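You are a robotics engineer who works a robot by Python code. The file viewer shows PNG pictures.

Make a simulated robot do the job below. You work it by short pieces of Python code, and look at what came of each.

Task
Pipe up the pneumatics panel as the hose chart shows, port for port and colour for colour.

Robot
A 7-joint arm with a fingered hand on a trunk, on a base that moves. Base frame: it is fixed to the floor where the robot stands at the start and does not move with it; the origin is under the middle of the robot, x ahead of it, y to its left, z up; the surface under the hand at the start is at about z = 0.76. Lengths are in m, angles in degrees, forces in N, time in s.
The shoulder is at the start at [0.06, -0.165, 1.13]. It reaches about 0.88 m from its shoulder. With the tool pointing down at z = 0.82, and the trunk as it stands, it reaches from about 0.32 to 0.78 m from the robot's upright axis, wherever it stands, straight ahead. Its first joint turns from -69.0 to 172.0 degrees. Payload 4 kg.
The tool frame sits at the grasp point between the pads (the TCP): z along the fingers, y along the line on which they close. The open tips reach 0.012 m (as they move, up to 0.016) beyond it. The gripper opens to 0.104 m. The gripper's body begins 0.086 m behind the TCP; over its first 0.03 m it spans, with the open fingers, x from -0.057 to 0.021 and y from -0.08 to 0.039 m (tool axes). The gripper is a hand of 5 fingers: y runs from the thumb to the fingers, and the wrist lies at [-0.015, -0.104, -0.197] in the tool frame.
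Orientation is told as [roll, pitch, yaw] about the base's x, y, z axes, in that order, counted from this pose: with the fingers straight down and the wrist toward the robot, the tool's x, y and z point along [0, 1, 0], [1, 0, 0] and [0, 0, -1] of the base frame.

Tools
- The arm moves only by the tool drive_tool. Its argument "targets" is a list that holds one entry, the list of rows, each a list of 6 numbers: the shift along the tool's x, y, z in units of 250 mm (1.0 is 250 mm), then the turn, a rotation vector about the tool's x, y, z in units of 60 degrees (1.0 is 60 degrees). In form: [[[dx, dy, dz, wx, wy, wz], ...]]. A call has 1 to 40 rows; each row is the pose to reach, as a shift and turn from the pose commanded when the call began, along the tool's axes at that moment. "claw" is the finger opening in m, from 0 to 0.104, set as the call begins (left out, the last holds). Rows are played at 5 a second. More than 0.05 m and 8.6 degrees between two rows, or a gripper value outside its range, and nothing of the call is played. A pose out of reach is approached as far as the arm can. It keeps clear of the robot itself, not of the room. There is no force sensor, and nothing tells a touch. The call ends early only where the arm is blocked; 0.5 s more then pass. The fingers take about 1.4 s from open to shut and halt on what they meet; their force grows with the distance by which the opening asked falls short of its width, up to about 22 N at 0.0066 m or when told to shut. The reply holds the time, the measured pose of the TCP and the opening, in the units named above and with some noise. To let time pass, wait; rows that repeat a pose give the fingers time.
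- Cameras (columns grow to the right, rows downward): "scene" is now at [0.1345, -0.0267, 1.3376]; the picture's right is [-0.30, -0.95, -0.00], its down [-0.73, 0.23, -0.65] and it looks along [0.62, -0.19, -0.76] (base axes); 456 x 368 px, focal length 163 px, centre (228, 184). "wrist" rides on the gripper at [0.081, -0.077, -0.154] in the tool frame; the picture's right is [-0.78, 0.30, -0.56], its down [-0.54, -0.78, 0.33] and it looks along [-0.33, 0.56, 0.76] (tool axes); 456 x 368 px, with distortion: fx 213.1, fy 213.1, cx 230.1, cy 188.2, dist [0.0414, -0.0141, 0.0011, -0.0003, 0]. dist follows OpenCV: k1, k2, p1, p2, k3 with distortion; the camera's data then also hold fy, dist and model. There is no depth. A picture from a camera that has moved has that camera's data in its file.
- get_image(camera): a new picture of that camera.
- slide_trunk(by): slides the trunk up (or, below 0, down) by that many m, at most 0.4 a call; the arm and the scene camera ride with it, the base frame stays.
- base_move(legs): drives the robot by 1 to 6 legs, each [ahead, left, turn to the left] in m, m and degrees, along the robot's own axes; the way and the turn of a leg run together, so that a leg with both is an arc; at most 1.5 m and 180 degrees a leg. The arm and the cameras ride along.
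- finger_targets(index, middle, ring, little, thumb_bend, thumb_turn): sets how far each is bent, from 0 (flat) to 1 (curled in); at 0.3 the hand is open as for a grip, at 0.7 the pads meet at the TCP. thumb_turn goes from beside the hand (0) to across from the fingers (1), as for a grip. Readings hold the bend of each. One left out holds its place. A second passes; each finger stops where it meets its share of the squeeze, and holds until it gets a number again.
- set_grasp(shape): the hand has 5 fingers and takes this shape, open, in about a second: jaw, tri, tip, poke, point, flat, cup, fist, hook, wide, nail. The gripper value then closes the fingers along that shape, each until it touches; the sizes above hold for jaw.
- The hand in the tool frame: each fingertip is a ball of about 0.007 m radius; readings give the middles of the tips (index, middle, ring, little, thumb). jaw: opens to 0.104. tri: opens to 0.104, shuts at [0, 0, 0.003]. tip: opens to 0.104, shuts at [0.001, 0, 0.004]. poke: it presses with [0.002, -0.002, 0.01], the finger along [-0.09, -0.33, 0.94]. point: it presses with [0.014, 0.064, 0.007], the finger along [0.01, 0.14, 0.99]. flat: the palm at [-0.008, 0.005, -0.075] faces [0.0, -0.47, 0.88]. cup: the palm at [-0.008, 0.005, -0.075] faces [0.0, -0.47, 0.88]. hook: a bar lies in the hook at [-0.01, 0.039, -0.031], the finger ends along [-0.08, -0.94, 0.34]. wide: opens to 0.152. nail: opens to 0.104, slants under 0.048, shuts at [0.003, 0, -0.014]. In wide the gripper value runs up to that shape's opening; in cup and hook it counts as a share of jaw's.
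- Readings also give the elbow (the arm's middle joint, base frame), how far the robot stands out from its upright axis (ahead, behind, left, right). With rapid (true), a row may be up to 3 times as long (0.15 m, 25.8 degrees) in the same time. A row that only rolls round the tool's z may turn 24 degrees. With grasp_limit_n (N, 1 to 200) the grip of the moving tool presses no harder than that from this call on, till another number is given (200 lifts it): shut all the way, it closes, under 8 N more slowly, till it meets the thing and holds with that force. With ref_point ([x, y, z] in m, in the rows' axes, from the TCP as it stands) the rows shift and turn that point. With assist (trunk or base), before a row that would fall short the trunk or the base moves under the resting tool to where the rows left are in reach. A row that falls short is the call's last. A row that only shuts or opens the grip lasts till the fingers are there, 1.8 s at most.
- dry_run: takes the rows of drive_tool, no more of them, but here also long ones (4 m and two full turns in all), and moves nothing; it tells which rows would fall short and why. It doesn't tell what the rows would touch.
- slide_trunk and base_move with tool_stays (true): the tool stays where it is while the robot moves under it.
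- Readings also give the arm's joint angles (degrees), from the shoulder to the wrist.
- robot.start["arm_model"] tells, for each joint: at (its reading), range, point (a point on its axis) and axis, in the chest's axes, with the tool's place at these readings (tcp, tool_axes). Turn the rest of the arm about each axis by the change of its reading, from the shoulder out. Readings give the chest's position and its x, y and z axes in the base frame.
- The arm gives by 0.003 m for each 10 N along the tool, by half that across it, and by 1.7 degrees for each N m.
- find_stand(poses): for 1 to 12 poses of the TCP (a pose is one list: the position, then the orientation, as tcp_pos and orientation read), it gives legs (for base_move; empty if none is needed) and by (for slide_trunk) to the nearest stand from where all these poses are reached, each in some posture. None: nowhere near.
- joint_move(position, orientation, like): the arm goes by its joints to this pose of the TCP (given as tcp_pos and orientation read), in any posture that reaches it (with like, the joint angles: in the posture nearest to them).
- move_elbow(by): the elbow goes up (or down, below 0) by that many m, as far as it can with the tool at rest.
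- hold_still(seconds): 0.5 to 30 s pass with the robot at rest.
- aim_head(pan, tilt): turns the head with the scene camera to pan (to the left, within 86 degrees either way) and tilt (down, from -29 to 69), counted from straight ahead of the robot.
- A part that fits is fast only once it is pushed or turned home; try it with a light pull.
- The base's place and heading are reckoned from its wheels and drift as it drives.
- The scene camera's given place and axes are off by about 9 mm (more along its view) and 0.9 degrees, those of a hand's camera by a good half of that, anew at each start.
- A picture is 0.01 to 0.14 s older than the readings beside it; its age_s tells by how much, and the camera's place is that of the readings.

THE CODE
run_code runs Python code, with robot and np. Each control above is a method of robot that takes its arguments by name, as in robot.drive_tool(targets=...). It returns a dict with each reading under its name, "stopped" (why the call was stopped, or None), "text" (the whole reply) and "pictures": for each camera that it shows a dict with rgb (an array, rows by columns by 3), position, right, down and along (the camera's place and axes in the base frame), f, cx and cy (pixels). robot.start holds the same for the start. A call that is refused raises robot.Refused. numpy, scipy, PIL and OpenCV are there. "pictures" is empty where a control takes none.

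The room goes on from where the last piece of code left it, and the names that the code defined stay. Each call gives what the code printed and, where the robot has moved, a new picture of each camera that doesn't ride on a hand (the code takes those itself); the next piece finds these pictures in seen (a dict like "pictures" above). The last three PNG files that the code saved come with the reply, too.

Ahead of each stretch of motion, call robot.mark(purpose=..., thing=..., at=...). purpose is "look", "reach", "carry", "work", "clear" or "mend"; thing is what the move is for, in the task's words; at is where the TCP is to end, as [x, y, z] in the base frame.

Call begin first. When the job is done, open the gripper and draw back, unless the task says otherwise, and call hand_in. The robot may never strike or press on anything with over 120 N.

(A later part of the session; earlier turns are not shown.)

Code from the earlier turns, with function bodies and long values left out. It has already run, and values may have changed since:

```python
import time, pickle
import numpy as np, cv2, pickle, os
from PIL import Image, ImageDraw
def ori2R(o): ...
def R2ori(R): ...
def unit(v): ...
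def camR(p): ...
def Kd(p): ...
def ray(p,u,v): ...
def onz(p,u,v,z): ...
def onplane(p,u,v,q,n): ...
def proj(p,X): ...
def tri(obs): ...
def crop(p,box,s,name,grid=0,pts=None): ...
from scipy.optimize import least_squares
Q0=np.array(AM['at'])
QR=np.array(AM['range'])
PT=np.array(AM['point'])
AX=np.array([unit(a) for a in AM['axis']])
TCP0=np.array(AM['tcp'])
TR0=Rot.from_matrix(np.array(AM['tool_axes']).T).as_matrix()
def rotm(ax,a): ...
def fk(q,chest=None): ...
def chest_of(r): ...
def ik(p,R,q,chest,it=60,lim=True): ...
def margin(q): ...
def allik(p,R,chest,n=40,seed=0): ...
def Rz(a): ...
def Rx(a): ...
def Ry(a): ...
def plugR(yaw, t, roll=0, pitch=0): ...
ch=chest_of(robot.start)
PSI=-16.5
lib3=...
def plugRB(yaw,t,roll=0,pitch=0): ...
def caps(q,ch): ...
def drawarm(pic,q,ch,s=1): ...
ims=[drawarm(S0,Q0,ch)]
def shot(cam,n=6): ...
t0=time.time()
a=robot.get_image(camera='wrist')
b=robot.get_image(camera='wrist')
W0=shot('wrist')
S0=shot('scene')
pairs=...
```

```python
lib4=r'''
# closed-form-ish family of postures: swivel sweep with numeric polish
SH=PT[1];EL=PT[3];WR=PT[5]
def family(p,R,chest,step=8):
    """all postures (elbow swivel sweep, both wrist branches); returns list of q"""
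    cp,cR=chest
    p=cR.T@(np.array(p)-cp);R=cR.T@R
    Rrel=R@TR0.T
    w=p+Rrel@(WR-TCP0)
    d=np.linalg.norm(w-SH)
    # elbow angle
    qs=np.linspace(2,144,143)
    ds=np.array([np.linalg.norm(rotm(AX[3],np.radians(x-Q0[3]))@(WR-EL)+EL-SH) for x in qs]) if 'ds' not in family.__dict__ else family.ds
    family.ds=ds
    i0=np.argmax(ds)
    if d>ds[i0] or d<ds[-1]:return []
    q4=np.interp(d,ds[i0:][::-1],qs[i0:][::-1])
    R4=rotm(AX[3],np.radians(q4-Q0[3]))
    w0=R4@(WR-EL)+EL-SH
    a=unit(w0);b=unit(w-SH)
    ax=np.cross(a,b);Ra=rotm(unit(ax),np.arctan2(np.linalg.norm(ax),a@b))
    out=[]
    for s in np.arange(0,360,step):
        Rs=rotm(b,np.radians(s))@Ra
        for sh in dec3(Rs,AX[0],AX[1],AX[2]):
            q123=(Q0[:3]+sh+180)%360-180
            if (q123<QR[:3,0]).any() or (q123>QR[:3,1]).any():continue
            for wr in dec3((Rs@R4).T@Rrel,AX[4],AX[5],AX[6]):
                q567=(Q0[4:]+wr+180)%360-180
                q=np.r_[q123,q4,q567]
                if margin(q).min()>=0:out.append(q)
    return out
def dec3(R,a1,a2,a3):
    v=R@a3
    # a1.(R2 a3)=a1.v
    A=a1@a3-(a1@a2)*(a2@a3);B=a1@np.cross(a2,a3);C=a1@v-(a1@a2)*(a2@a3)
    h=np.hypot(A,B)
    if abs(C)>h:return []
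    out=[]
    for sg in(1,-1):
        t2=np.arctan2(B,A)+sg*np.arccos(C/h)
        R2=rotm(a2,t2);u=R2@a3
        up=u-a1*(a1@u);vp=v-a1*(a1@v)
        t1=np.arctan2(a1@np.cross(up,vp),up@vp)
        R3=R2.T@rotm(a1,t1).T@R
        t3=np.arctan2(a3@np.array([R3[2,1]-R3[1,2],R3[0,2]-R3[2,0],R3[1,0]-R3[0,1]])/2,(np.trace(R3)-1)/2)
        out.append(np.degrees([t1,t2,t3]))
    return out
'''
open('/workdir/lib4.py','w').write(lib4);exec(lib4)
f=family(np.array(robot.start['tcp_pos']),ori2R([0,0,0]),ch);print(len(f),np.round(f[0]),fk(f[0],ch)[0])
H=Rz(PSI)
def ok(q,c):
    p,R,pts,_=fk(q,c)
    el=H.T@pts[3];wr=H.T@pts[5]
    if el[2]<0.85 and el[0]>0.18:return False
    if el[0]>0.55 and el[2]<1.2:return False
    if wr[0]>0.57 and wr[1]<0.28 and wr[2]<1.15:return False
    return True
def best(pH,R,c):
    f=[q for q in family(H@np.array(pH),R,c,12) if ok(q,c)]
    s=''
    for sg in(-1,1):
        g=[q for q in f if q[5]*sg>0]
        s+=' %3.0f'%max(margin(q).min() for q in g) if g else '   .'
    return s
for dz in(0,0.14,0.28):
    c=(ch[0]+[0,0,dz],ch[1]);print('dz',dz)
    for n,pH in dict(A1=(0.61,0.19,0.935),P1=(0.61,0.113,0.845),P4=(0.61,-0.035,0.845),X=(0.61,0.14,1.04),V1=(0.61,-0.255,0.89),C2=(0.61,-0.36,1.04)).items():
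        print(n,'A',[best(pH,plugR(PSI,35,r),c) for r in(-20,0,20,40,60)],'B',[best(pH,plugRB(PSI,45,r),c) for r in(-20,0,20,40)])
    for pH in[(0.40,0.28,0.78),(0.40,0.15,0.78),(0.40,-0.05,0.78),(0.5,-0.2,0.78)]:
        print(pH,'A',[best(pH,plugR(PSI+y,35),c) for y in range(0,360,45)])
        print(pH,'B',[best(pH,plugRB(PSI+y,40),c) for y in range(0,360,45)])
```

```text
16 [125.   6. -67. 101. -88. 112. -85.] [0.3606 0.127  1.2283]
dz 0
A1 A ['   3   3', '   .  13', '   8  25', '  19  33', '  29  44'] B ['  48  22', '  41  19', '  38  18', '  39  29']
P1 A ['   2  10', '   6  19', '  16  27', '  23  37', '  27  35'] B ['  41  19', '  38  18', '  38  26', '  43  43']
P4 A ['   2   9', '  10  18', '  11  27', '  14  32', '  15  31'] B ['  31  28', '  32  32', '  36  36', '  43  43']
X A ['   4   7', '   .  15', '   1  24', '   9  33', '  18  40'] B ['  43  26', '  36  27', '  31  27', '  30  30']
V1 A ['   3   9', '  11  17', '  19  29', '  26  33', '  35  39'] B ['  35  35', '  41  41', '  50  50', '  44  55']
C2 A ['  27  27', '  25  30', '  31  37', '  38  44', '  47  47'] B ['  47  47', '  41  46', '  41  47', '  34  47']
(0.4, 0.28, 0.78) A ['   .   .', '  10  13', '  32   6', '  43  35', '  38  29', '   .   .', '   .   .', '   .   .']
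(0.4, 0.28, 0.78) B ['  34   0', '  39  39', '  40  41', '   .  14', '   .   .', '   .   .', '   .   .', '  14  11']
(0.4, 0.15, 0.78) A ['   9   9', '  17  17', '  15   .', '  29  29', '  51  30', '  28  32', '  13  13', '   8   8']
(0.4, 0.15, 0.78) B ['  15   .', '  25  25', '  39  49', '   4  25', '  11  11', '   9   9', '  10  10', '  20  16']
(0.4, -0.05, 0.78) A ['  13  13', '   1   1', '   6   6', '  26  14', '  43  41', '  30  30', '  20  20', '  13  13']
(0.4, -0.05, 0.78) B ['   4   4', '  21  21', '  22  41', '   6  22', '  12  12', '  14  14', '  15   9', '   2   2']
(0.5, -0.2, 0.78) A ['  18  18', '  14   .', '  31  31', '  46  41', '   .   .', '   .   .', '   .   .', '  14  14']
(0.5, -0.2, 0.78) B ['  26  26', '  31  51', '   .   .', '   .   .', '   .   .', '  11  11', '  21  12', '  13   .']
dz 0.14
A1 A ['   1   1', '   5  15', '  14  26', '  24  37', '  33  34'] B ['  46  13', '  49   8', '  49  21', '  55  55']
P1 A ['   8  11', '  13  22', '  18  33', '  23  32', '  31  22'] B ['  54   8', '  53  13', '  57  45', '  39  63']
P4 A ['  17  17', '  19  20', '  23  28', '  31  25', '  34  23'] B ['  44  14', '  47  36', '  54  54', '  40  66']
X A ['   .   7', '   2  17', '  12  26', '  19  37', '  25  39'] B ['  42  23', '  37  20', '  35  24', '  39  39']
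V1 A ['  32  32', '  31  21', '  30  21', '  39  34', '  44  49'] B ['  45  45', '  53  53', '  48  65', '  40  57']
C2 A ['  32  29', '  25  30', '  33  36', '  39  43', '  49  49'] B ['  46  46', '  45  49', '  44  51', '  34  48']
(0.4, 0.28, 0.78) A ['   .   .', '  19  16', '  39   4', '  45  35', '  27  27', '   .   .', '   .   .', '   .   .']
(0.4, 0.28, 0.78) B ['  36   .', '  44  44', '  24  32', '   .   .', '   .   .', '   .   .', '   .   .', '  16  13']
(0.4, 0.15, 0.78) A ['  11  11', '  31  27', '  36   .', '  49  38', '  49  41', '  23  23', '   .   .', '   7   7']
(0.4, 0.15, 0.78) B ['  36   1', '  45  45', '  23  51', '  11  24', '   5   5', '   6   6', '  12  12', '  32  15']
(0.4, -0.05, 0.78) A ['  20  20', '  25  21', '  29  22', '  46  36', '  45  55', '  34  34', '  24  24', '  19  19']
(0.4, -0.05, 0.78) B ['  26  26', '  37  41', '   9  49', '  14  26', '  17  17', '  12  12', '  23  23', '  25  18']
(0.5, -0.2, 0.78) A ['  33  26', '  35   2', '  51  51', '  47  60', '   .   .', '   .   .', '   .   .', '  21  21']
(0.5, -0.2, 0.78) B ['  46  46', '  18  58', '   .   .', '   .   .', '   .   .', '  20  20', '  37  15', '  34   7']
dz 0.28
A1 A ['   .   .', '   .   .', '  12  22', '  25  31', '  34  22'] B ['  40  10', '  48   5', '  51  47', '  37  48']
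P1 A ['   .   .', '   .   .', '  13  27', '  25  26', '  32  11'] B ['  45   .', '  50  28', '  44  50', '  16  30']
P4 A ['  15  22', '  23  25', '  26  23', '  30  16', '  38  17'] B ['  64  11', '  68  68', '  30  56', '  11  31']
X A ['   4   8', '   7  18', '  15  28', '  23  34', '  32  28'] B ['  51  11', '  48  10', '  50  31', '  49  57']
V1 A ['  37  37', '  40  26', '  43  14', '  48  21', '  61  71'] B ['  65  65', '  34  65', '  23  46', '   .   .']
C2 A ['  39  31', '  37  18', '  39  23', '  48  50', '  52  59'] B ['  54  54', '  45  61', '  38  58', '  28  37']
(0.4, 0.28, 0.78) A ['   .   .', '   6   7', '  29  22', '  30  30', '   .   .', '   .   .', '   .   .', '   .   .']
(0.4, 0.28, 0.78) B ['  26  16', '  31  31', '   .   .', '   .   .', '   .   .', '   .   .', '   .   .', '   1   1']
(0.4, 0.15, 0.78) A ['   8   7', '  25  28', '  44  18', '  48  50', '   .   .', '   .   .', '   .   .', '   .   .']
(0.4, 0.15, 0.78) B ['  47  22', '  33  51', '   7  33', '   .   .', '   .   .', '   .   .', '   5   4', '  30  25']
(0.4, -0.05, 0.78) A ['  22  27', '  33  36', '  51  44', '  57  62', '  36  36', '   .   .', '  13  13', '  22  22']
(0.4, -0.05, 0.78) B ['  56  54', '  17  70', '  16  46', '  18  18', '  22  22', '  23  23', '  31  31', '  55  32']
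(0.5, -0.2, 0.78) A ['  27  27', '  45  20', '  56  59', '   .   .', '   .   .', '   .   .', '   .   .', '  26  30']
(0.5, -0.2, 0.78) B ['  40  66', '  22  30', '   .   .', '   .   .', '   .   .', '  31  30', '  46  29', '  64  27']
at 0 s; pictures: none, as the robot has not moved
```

```python
pos=np.array([0.42,0.2,0.96]);R=plugRB(PSI,45)
f=[q for q in family(pos,R,ch,4) if q[5]<0]
f.sort(key=lambda q:fk(q,ch)[2][3][2])
for q in f[:8]:print(np.round(q),fk(q,ch)[2][3])
q1=[q for q in f if fk(q,ch)[2][3][2]>0.875][0]
for s in np.linspace(0,1,11):
    p,Rt,pts,_=fk(Q0+(q1-Q0)*s,ch);print(round(s,1),p,pts[3],pts[5])
```

```text
[ 20. -22. -53. 120. -19. -97. -43.] [ 0.1794 -0.0223  0.8455]
[ 23. -20. -54. 120. -16. -98. -40.] [ 0.1952 -0.033   0.8474]
[ 26. -18. -55. 120. -14. -99. -36.] [ 0.2109 -0.0435  0.8506]
[  29.  -16.  -56.  120.  -12. -100.  -33.] [ 0.2264 -0.0538  0.8551]
[  32.  -14.  -58.  120.   -9. -101.  -29.] [ 0.2417 -0.0639  0.861 ]
[  35.  -13.  -59.  120.   -7. -101.  -26.] [ 0.2566 -0.0736  0.868 ]
[  38.  -11.  -61.  120.   -4. -101.  -22.] [ 0.2711 -0.083   0.8763]
[  41.   -9.  -62.  120.   -1. -102.  -19.] [ 0.2852 -0.092   0.8858]
0.0 [0.3582 0.128  1.2292] [ 0.3334 -0.1832  1.3329] [0.2536 0.113  1.4263]
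0.1 [0.3027 0.2102 1.1844] [ 0.3612 -0.1731  1.2894] [0.278  0.1205 1.3877]
0.2 [0.2321 0.2707 1.1895] [ 0.3818 -0.163   1.2422] [0.2955 0.1269 1.3486]
0.3 [0.1837 0.3051 1.2394] [ 0.3947 -0.1529  1.1923] [0.3066 0.1321 1.3099]
0.4 [0.1844 0.3163 1.3083] [ 0.3997 -0.1428  1.141 ] [0.312  0.1361 1.2727]
0.5 [0.2386 0.3111 1.36  ] [ 0.3965 -0.1327  1.0898] [0.3122 0.1389 1.2378]
0.6 [0.3276 0.2973 1.3641] [ 0.3854 -0.1227  1.0397] [0.3083 0.1406 1.2057]
0.7 [0.4173 0.2798 1.3081] [ 0.3667 -0.1127  0.9923] [0.301  0.1411 1.1768]
0.8 [0.4733 0.2598 1.2023] [ 0.3409 -0.1027  0.9485] [0.2911 0.1406 1.1512]
0.9 [0.4743 0.2345 1.0749] [ 0.3087 -0.0929  0.9096] [0.2795 0.139  1.129 ]
1.0 [0.4201 0.2    0.96  ] [ 0.2711 -0.083   0.8763] [0.2669 0.1365 1.11  ]
at 0 s; pictures: none, as the robot has not moved
```

```python
robot.mark(purpose='look',thing='hose chart and panel',at=pos.tolist())
try:
    r=robot.joint_move(position=pos.tolist(),orientation=R2ori(R).tolist(),like=q1.tolist());print(r['text'])
    S1=shot('scene');W1=shot('wrist')
    crop(S1,(0,0,456,368),3,'a.png');crop(W1,(0,0,456,368),3,'b.png')
except robot.Refused as e:print(e)
```

```text
time: 5.7
tcp_pos: [0.4196, 0.2007, 0.9598]
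orientation: [-45.0, -0.3, 73.6]
opening: 0.1037
shape: jaw
bend: [0.3, 0.3, 0.3, 0.3, 0.3, 0.97]
fingertips: [[0.0059, 0.0574, 0.0024], [-0.0111, 0.0585, 0.0041], [-0.0284, 0.0586, -0.0007], [-0.0429, 0.0573, -0.0187], [0.0001, -0.0591, 0.0025]]
joint angles: [64.2, -0.8, -76.4, 120.2, 16.8, -98.4, 7.7]
elbow: [0.3667, -0.1423, 0.9857]
trunk travel left (down, up): [-0.625, 0.285]
robot x, y, heading: [0.0029, -0.0003, 0.2]
stands out: [0.467, 0.24, 0.28, 0.24]
chest position: [0.0026, 0.0, 1.1286]
chest axes: [[1.0, 0.0, -0.0023], [0.0, 1.0, 0.0004], [0.0023, -0.0004, 1.0]]
head pan, tilt: [-17.4, 49.7]
at 6 s; pictures: scene, a.png, b.png
```

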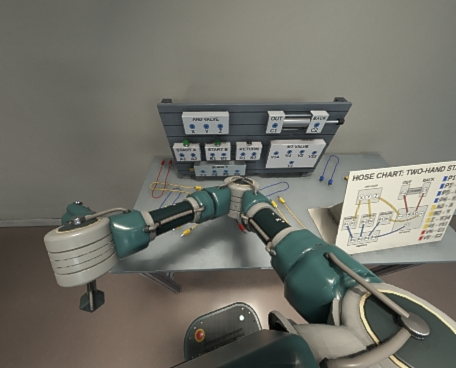

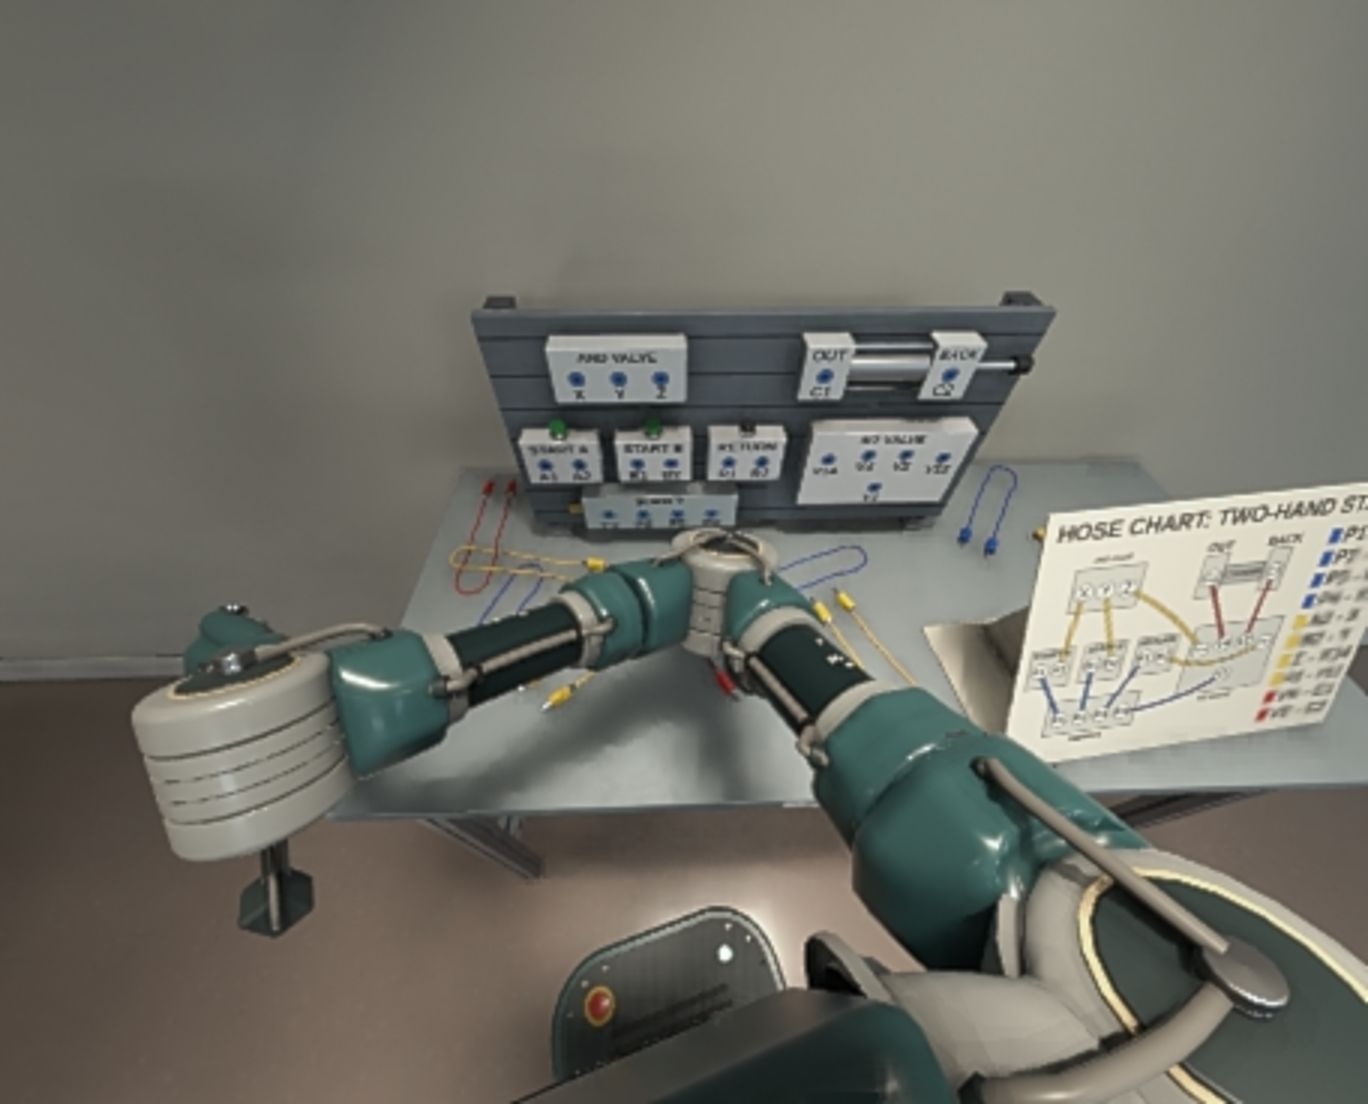

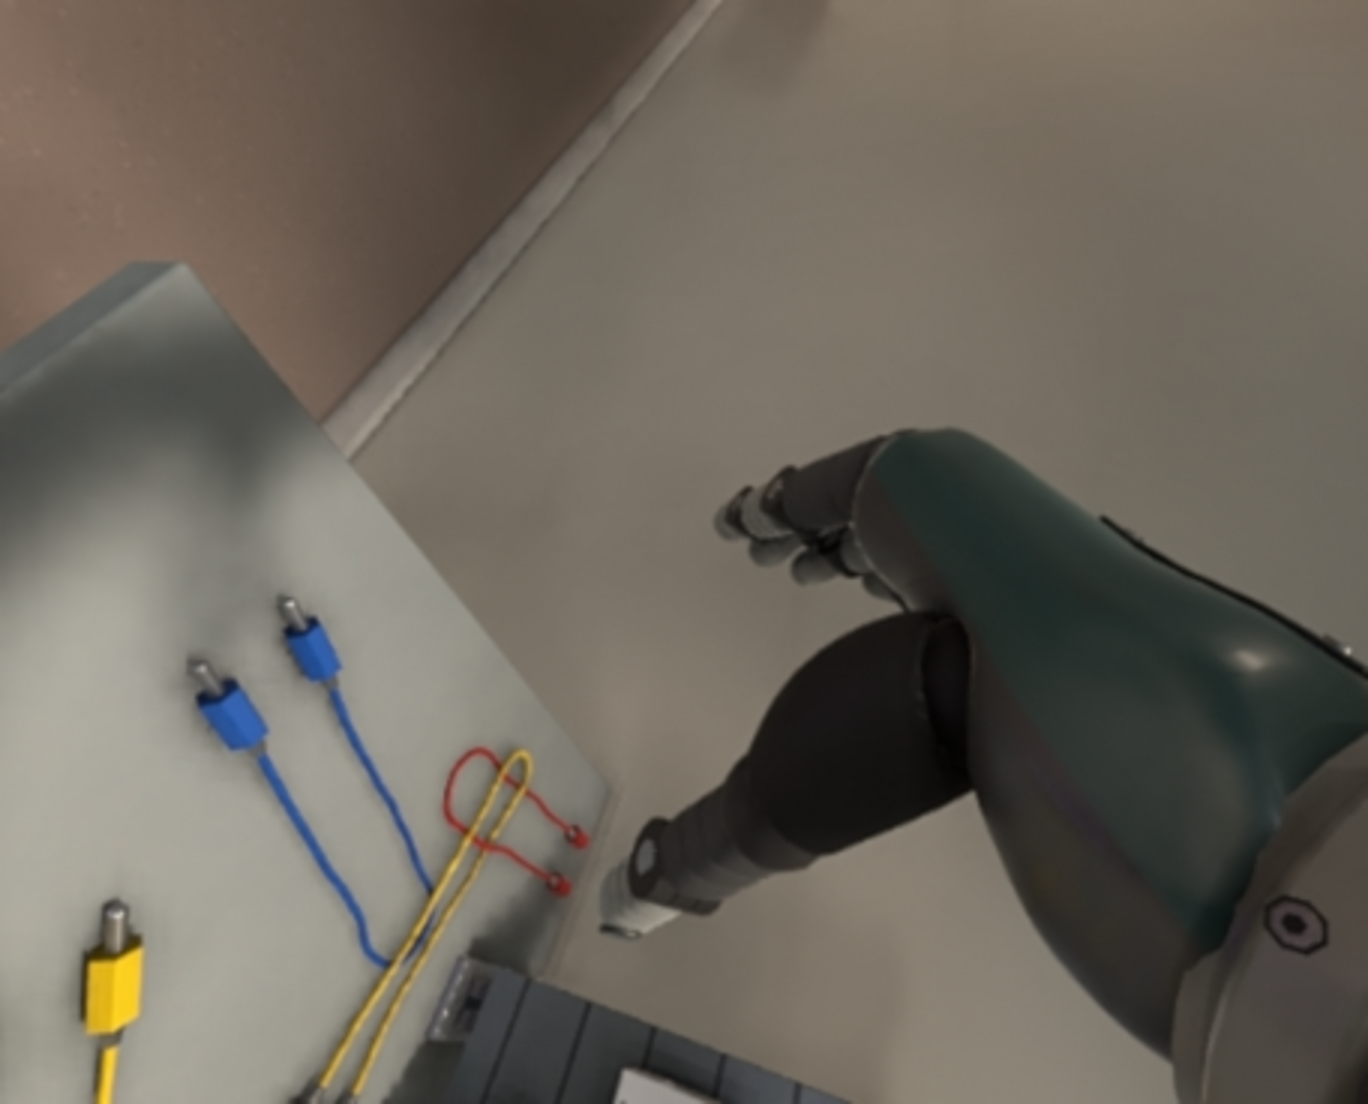

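```python
robot.mark(purpose='look',thing='hose chart',at=r['tcp_pos'])
r=robot.aim_head(pan=-55,tilt=45)
S2=shot('scene',10)
crop(S2,(0,0,456,368),3,'a.png')
crop(S2,(230,110,370,230),9,'b.png')
crop(S1,(160,95,360,185),7,'c.png',10)
```

```text
at 7 s; pictures: scene, a.png, b.png, c.png
```

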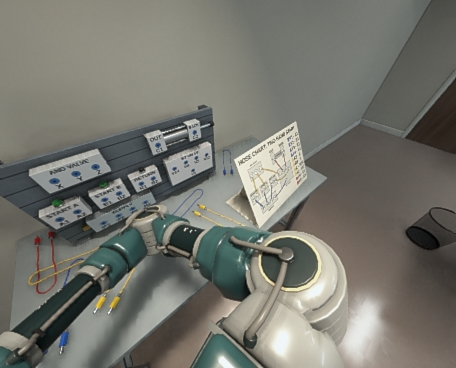

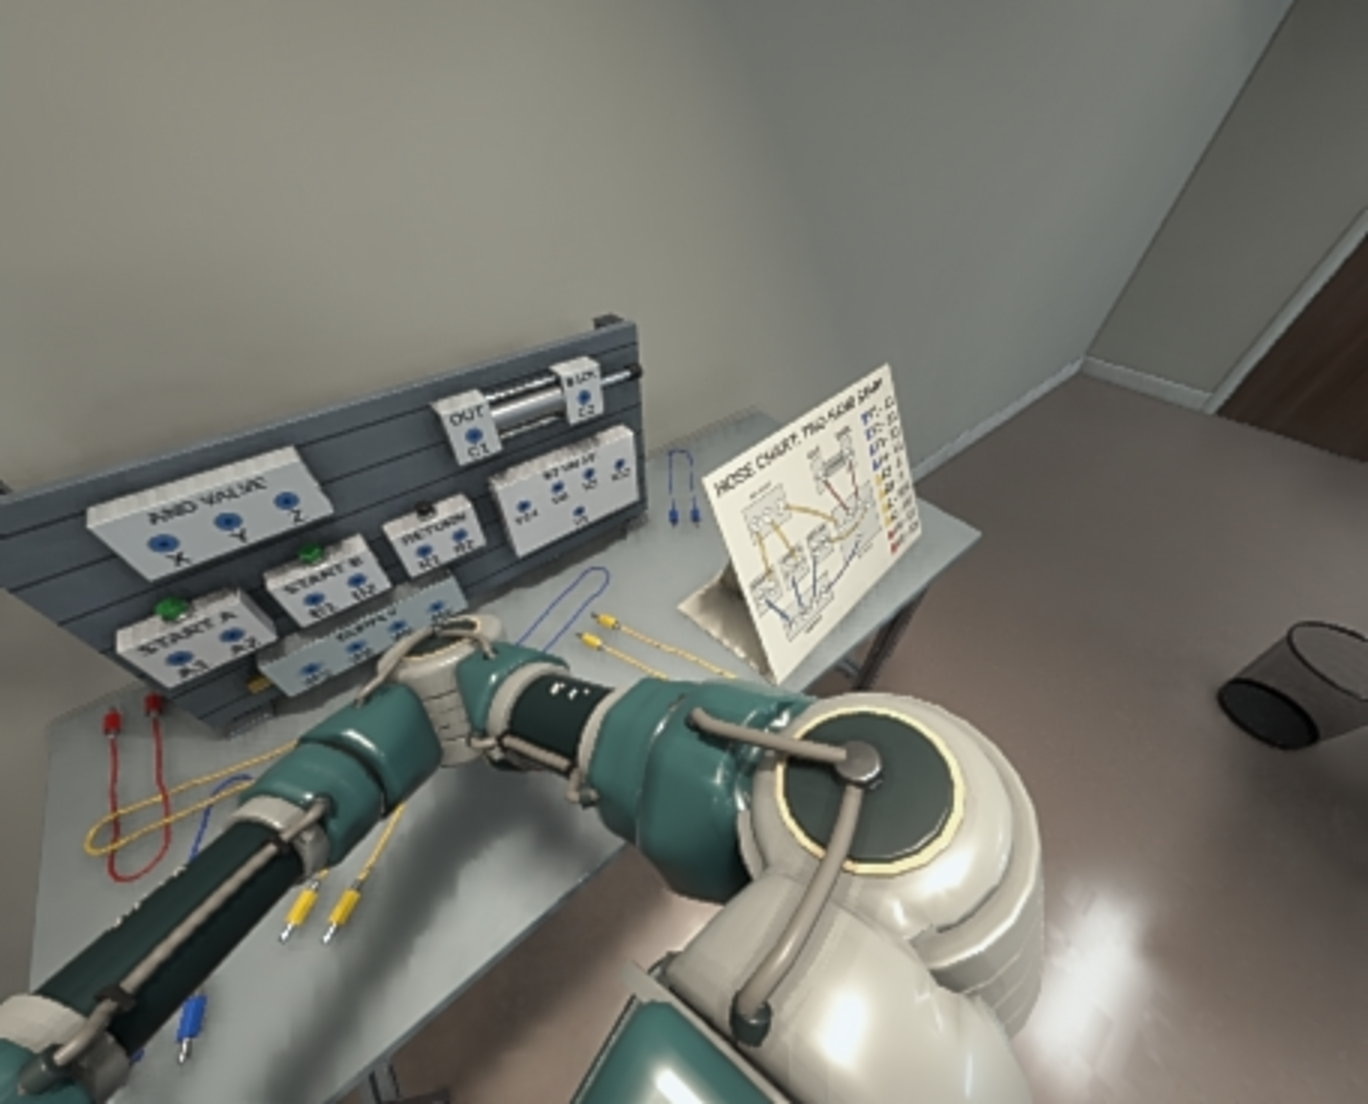

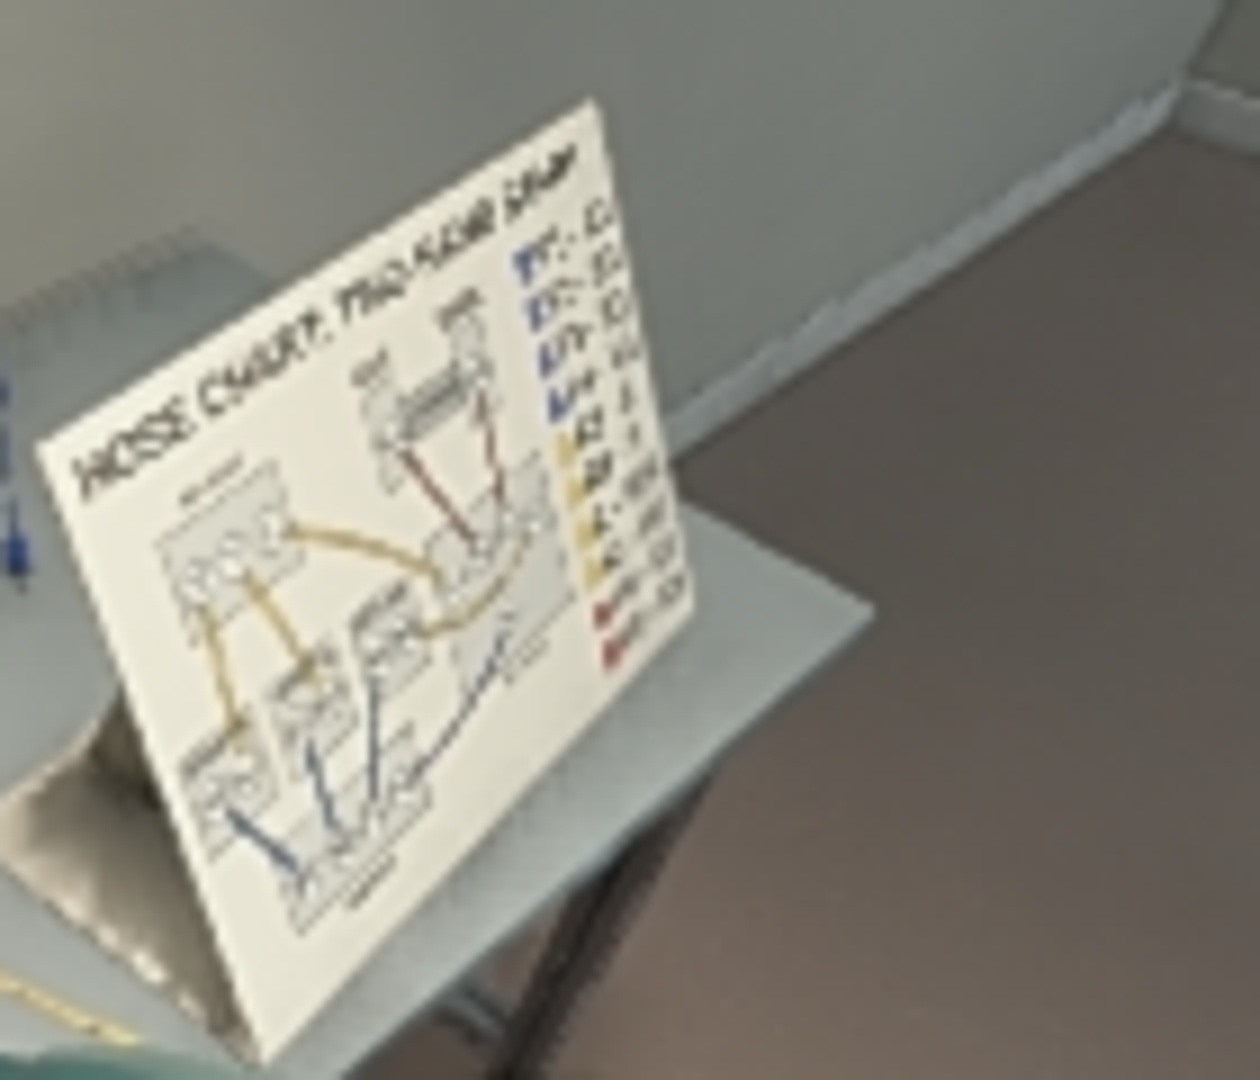

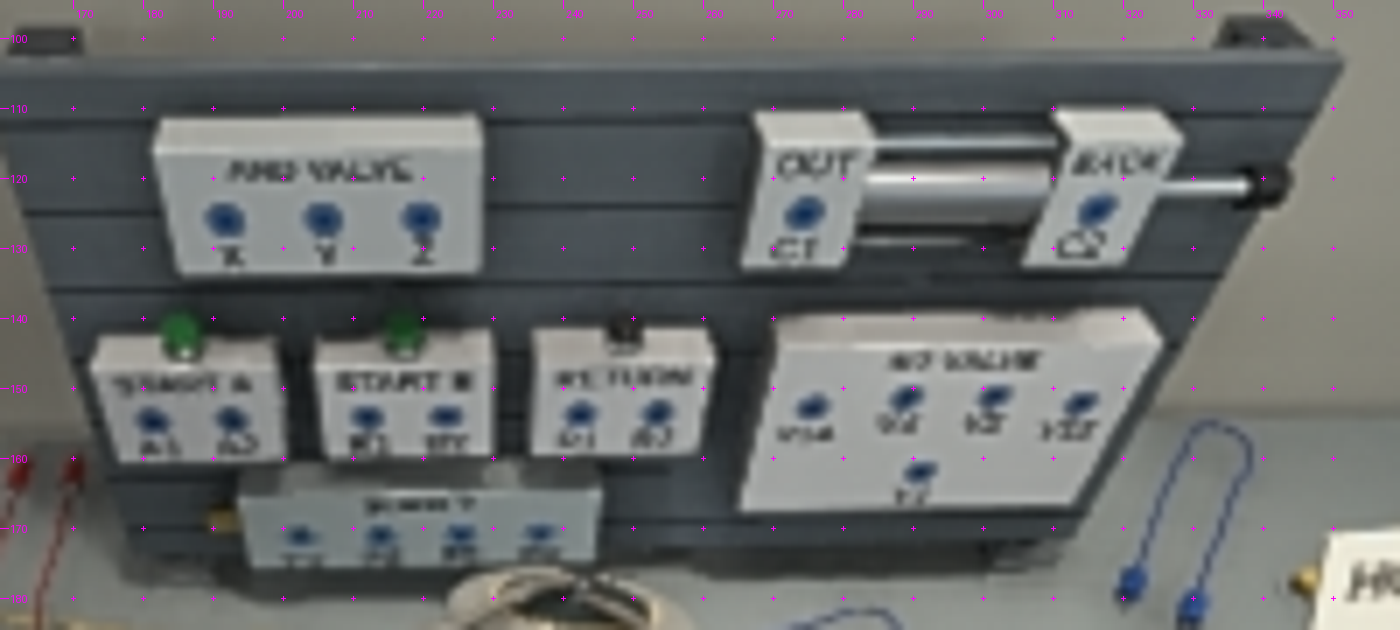

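```python
r=robot.aim_head(pan=-22,tilt=49)
S3=shot('scene',12)
crop(S3,(310,140,456,270),9,'a.png')
crop(S1,(326,150,456,270),9,'b.png')
```

```text
at 9 s; pictures: scene, a.png, b.png
```

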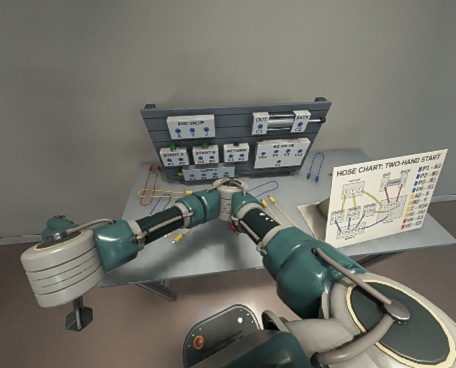

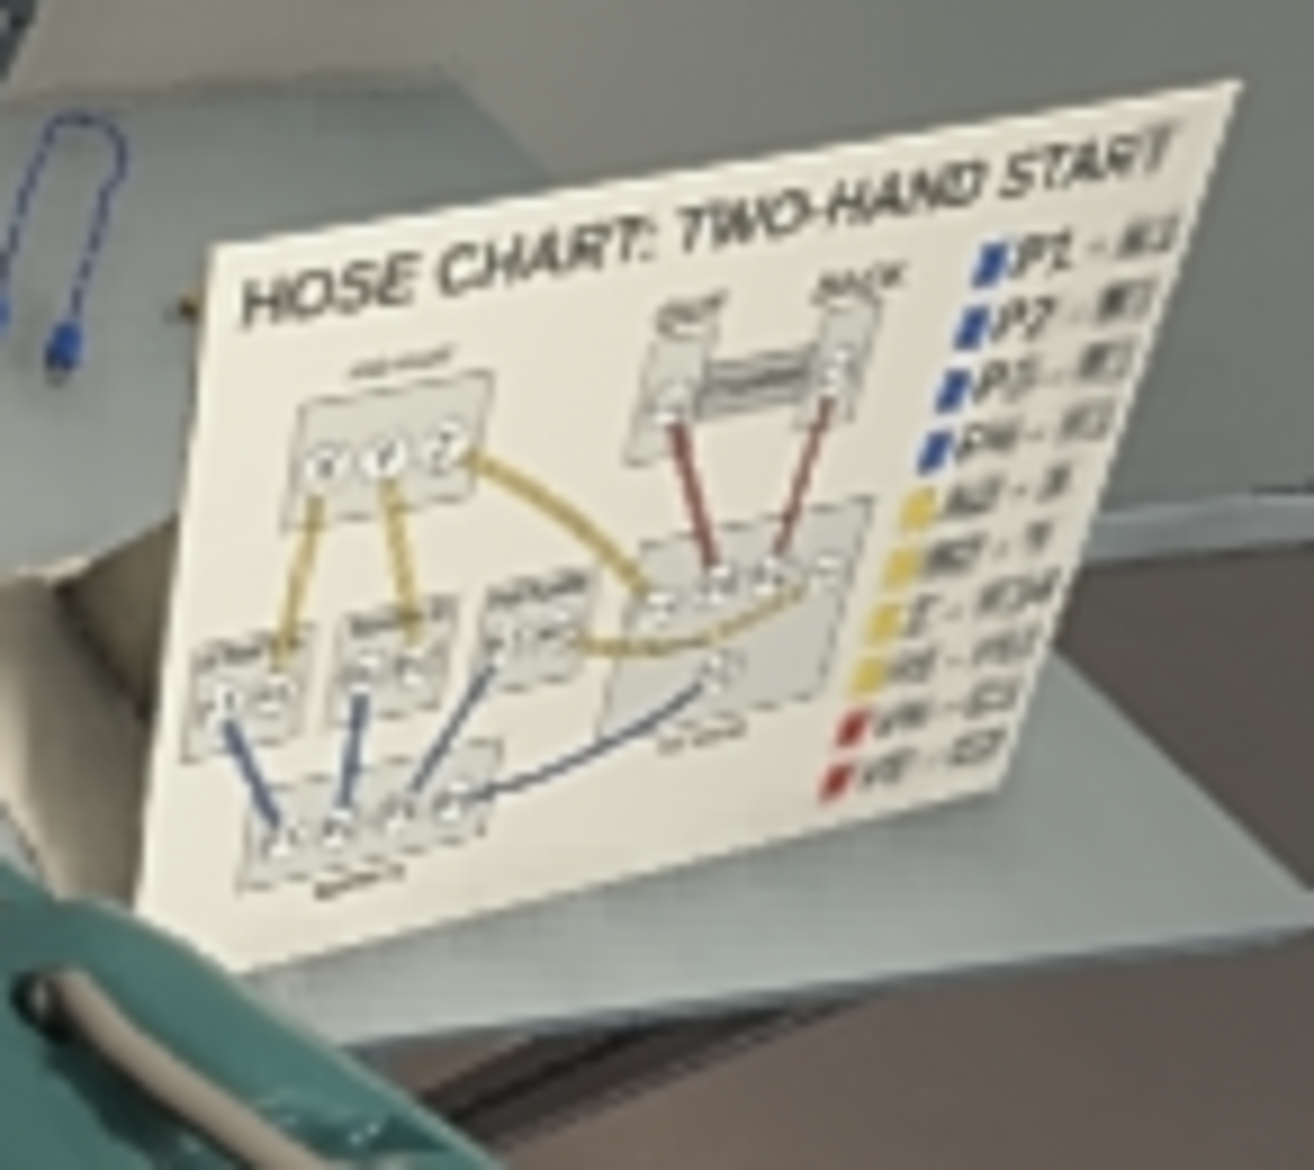

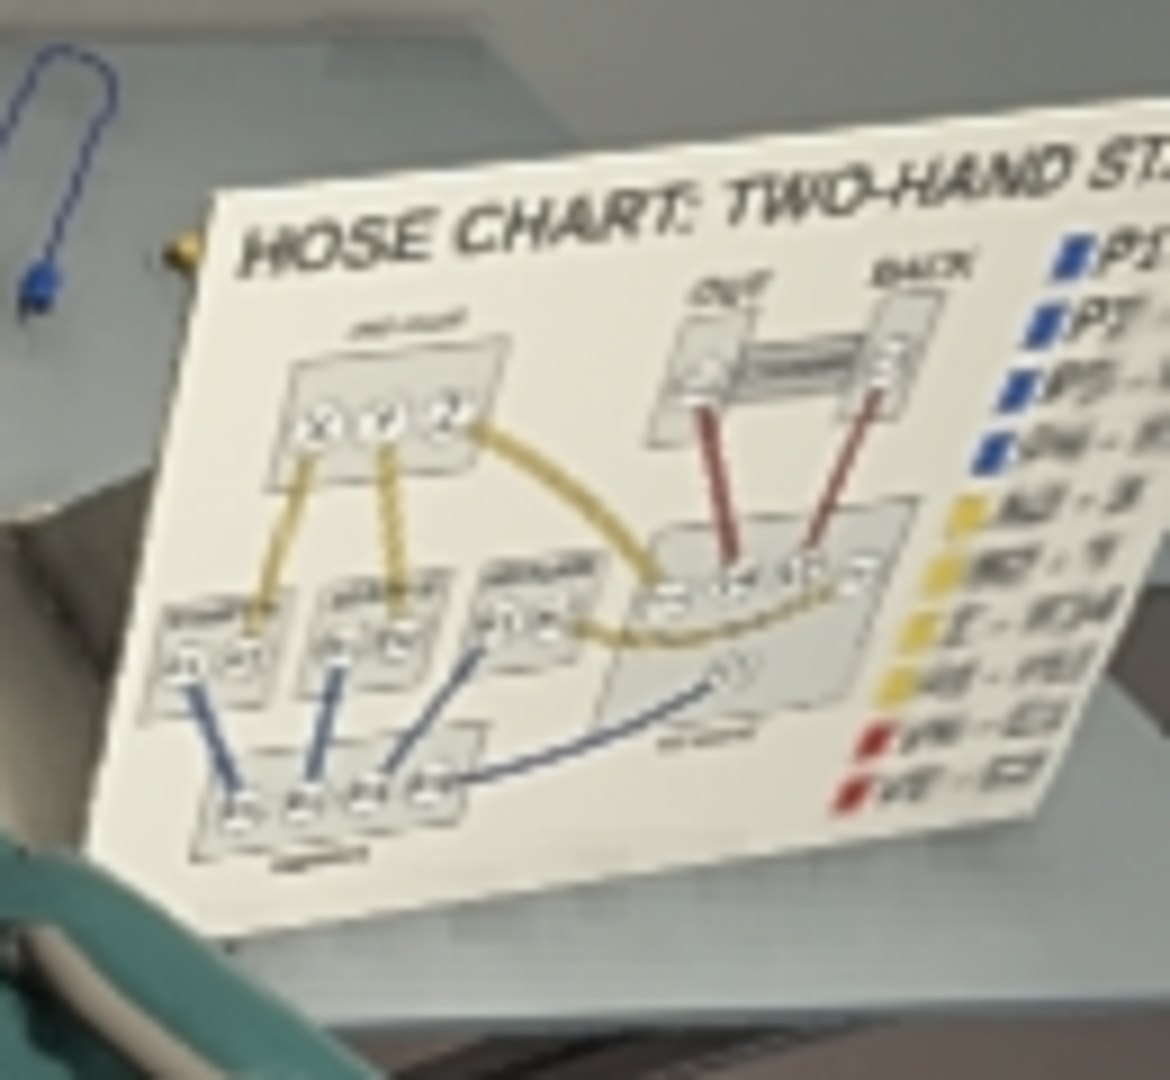

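```python
lib5=r'''
def topdown(p,z=0.772,a=(0.2,0.9),l=(-1.0,0.5),s=900,Hm=None,grid=0.1):
    Hm=H if Hm is None else Hm
    A=np.arange(a[1],a[0],-1/s);L=np.arange(l[1],l[0],-1/s)
    LL,AA=np.meshgrid(L,A)
    X=np.stack([AA,LL,np.full_like(AA,z)],-1).reshape(-1,3)@Hm.T
    c=(X-p['position'])@camR(p);K,d=Kd(p)
    zz=np.maximum(c[:,2],1e-3);x=c[:,0]/zz;y=c[:,1]/zz;r2=x*x+y*y
    k=1+d[0]*r2+d[1]*r2*r2
    u=K[0,0]*(x*k+2*d[2]*x*y+d[3]*(r2+2*x*x))+K[0,2];v=K[1,1]*(y*k+d[2]*(r2+2*y*y)+2*d[3]*x*y)+K[1,2]
    bad=(c[:,2]<0.01)|(r2>3.6);u[bad]=-10
    im=cv2.remap(p['rgb'],u.reshape(AA.shape).astype(np.float32),v.reshape(AA.shape).astype(np.float32),cv2.INTER_CUBIC)
    im=Image.fromarray(im);dr=ImageDraw.Draw(im)
    if grid:
        for x in np.arange(np.ceil(a[0]/grid)*grid,a[1],grid):
            dr.text((2,(a[1]-x)*s-5),'%.2f'%x,fill=(255,0,255))
            for y in np.arange(np.ceil(l[0]/grid)*grid,l[1],grid):
                U=(l[1]-y)*s;V=(a[1]-x)*s
                dr.line([U-3,V,U+3,V],fill=(255,0,255));dr.line([U,V-3,U,V+3],fill=(255,0,255))
        for y in np.arange(np.ceil(l[0]/grid)*grid,l[1],grid):dr.text(((l[1]-y)*s-10,2),'%.2f'%y,fill=(255,0,255))
    return im
def vcat(ims,name):
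    w=max(i.width for i in ims);o=Image.new('RGB',(w,sum(i.height for i in ims)));y=0
    for i in ims:o.paste(i,(0,y));y+=i.height
    o.save(name);return o
def hcat(ims,name=None):
    h=max(i.height for i in ims);o=Image.new('RGB',(sum(i.width for i in ims),h));x=0
    for i in ims:o.paste(i,(x,0));x+=i.width
    if name:o.save(name)
    return o
'''
open('/workdir/lib5.py','w').write(lib5);exec(lib5)
vcat([topdown(S0),topdown(S3)],'a.png')
vcat([topdown(W0),topdown(S2)],'b.png')
```

```text
at 9 s; pictures: a.png, b.png
```

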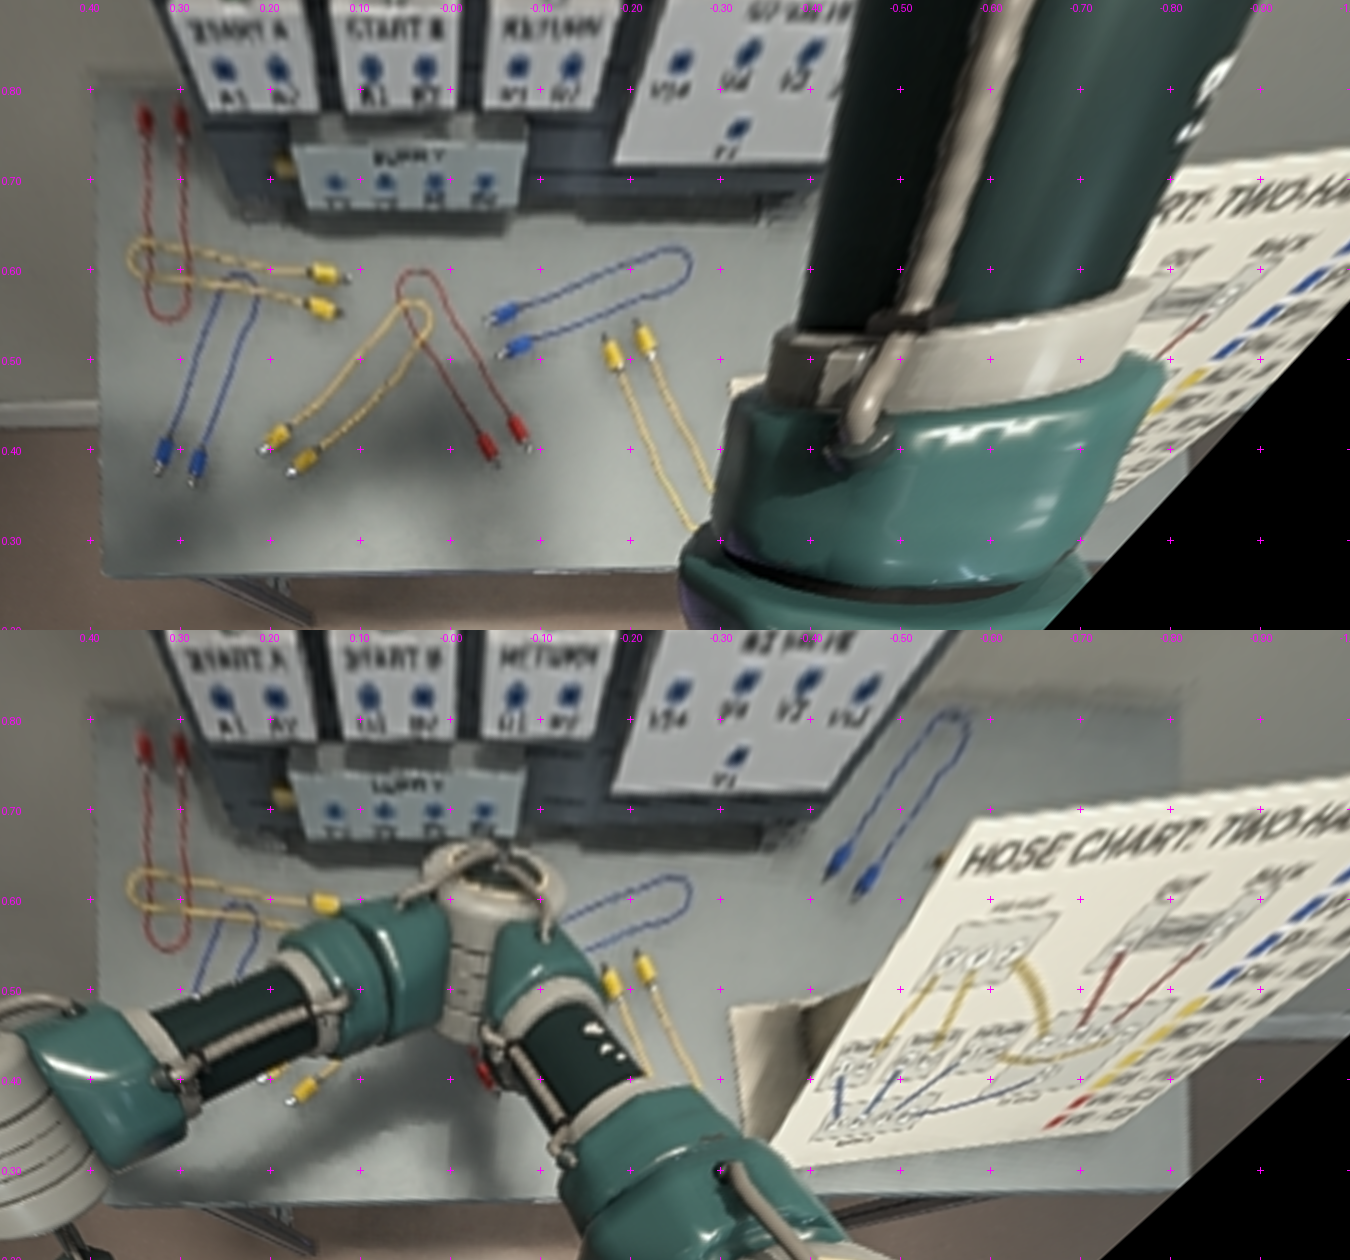

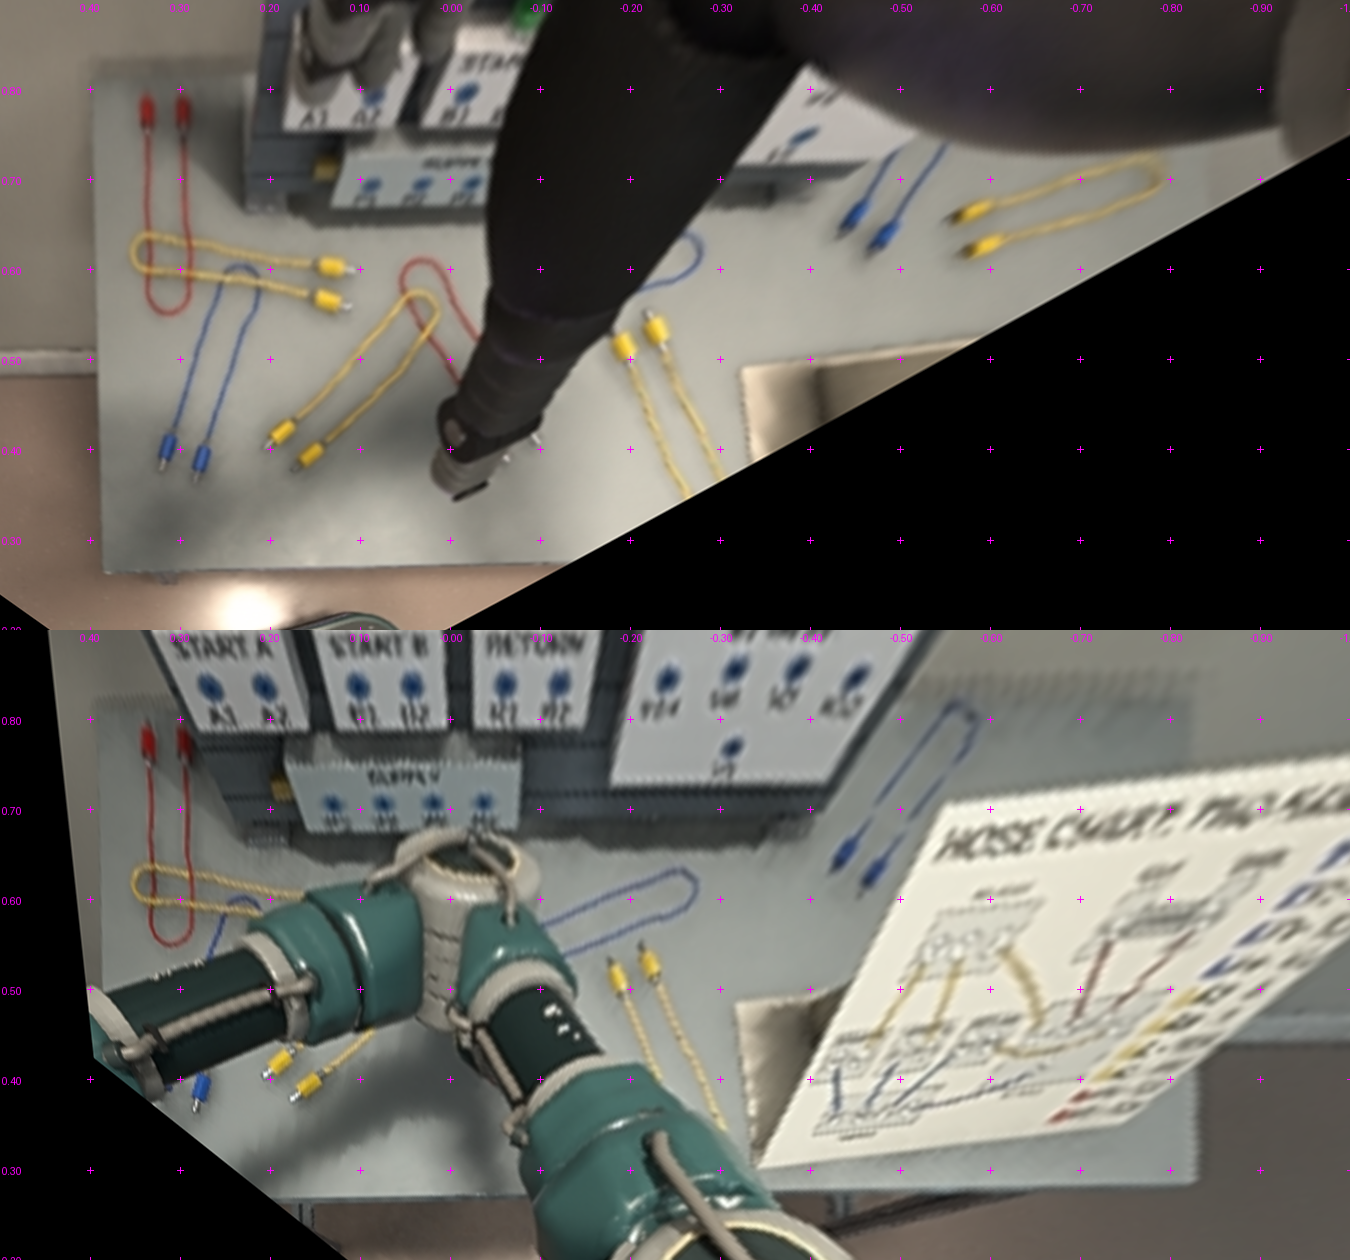

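```python
def cpx(x,y,box,s):return (box[0]+x/s-.5,box[1]+y/s-.5)
# chart corners in S3 / S2
c3=[cpx(*p,(310,140),9) for p in [(213,243),(1243,80),(1000,790)]]
c2=[cpx(*p,(230,110),9) for p in [(35,443),(595,97),(697,607),(265,1068)]]
BL=H.T@onz(S2,*c2[3],0.772);BR=H.T@onz(S2,*c2[2],0.772);print(BL,BR)
def f(x):
    u=unit(BR-BL);n=np.array([-u[1],u[0],0]);n*=np.sign(n[0])
    v=x[0]*n+[0,0,x[1]]
    return np.r_[proj(S2,H@(BL+v))-c2[0],proj(S2,H@(BR+v))-c2[1]]
s=least_squares(f,[0.05,0.25]);print(s.x,s.fun)
pp=dict(X=(191.7,125.9),Y=(205.6,125.7),Z=(219.9,125.6),C1=(274.5,124.9),C2=(316.3,124.5),A1=(181.3,154.7),A2=(192.6,154.5),B1=(212,154.3),B2=(223.2,154),R1=(242.5,153.7),R2=(253.6,153.4),V14=(275.7,152.7),V4=(289,151.3),V2=(301.5,151.1),V12=(314,152.1),V1=(290.8,162),P1=(202.4,171.2),P2=(213.8,171),P3=(225.3,170.8),P4=(236.7,170.6))
for n,uv in pp.items():print(n,H.T@onplane(S1,*uv,H@[0.635,0,0],H[:,0]))
crop(W1,(10,180,130,368),7,'a.png',10)
```

```text
[ 0.301  -0.3399  0.772 ] [ 0.3523 -0.7491  0.772 ]
[0.1457 0.2556] [-0.1629  0.3903  0.0739 -0.4337]
X [0.635  0.1257 1.048 ]
Y [0.635  0.0795 1.0483]
Z [0.635  0.032  1.0482]
C1 [ 0.635  -0.1499  1.0491]
C2 [ 0.635  -0.29    1.0494]
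A1 [0.635  0.1866 0.9266]
A2 [0.635  0.1427 0.927 ]
B1 [0.635  0.0673 0.9271]
B2 [0.635  0.0237 0.928 ]
R1 [ 0.635  -0.0514  0.9285]
R2 [ 0.635  -0.0946  0.9294]
V14 [ 0.635  -0.1803  0.9318]
V4 [ 0.635  -0.2304  0.938 ]
V2 [ 0.635  -0.2788  0.9384]
V12 [ 0.635  -0.3296  0.9329]
V1 [ 0.635  -0.2538  0.8825]
P1 [0.635  0.1157 0.8346]
P2 [0.635  0.0664 0.835 ]
P3 [0.635  0.0167 0.8355]
P4 [ 0.635  -0.0326  0.8359]
at 9 s; pictures: a.png
```

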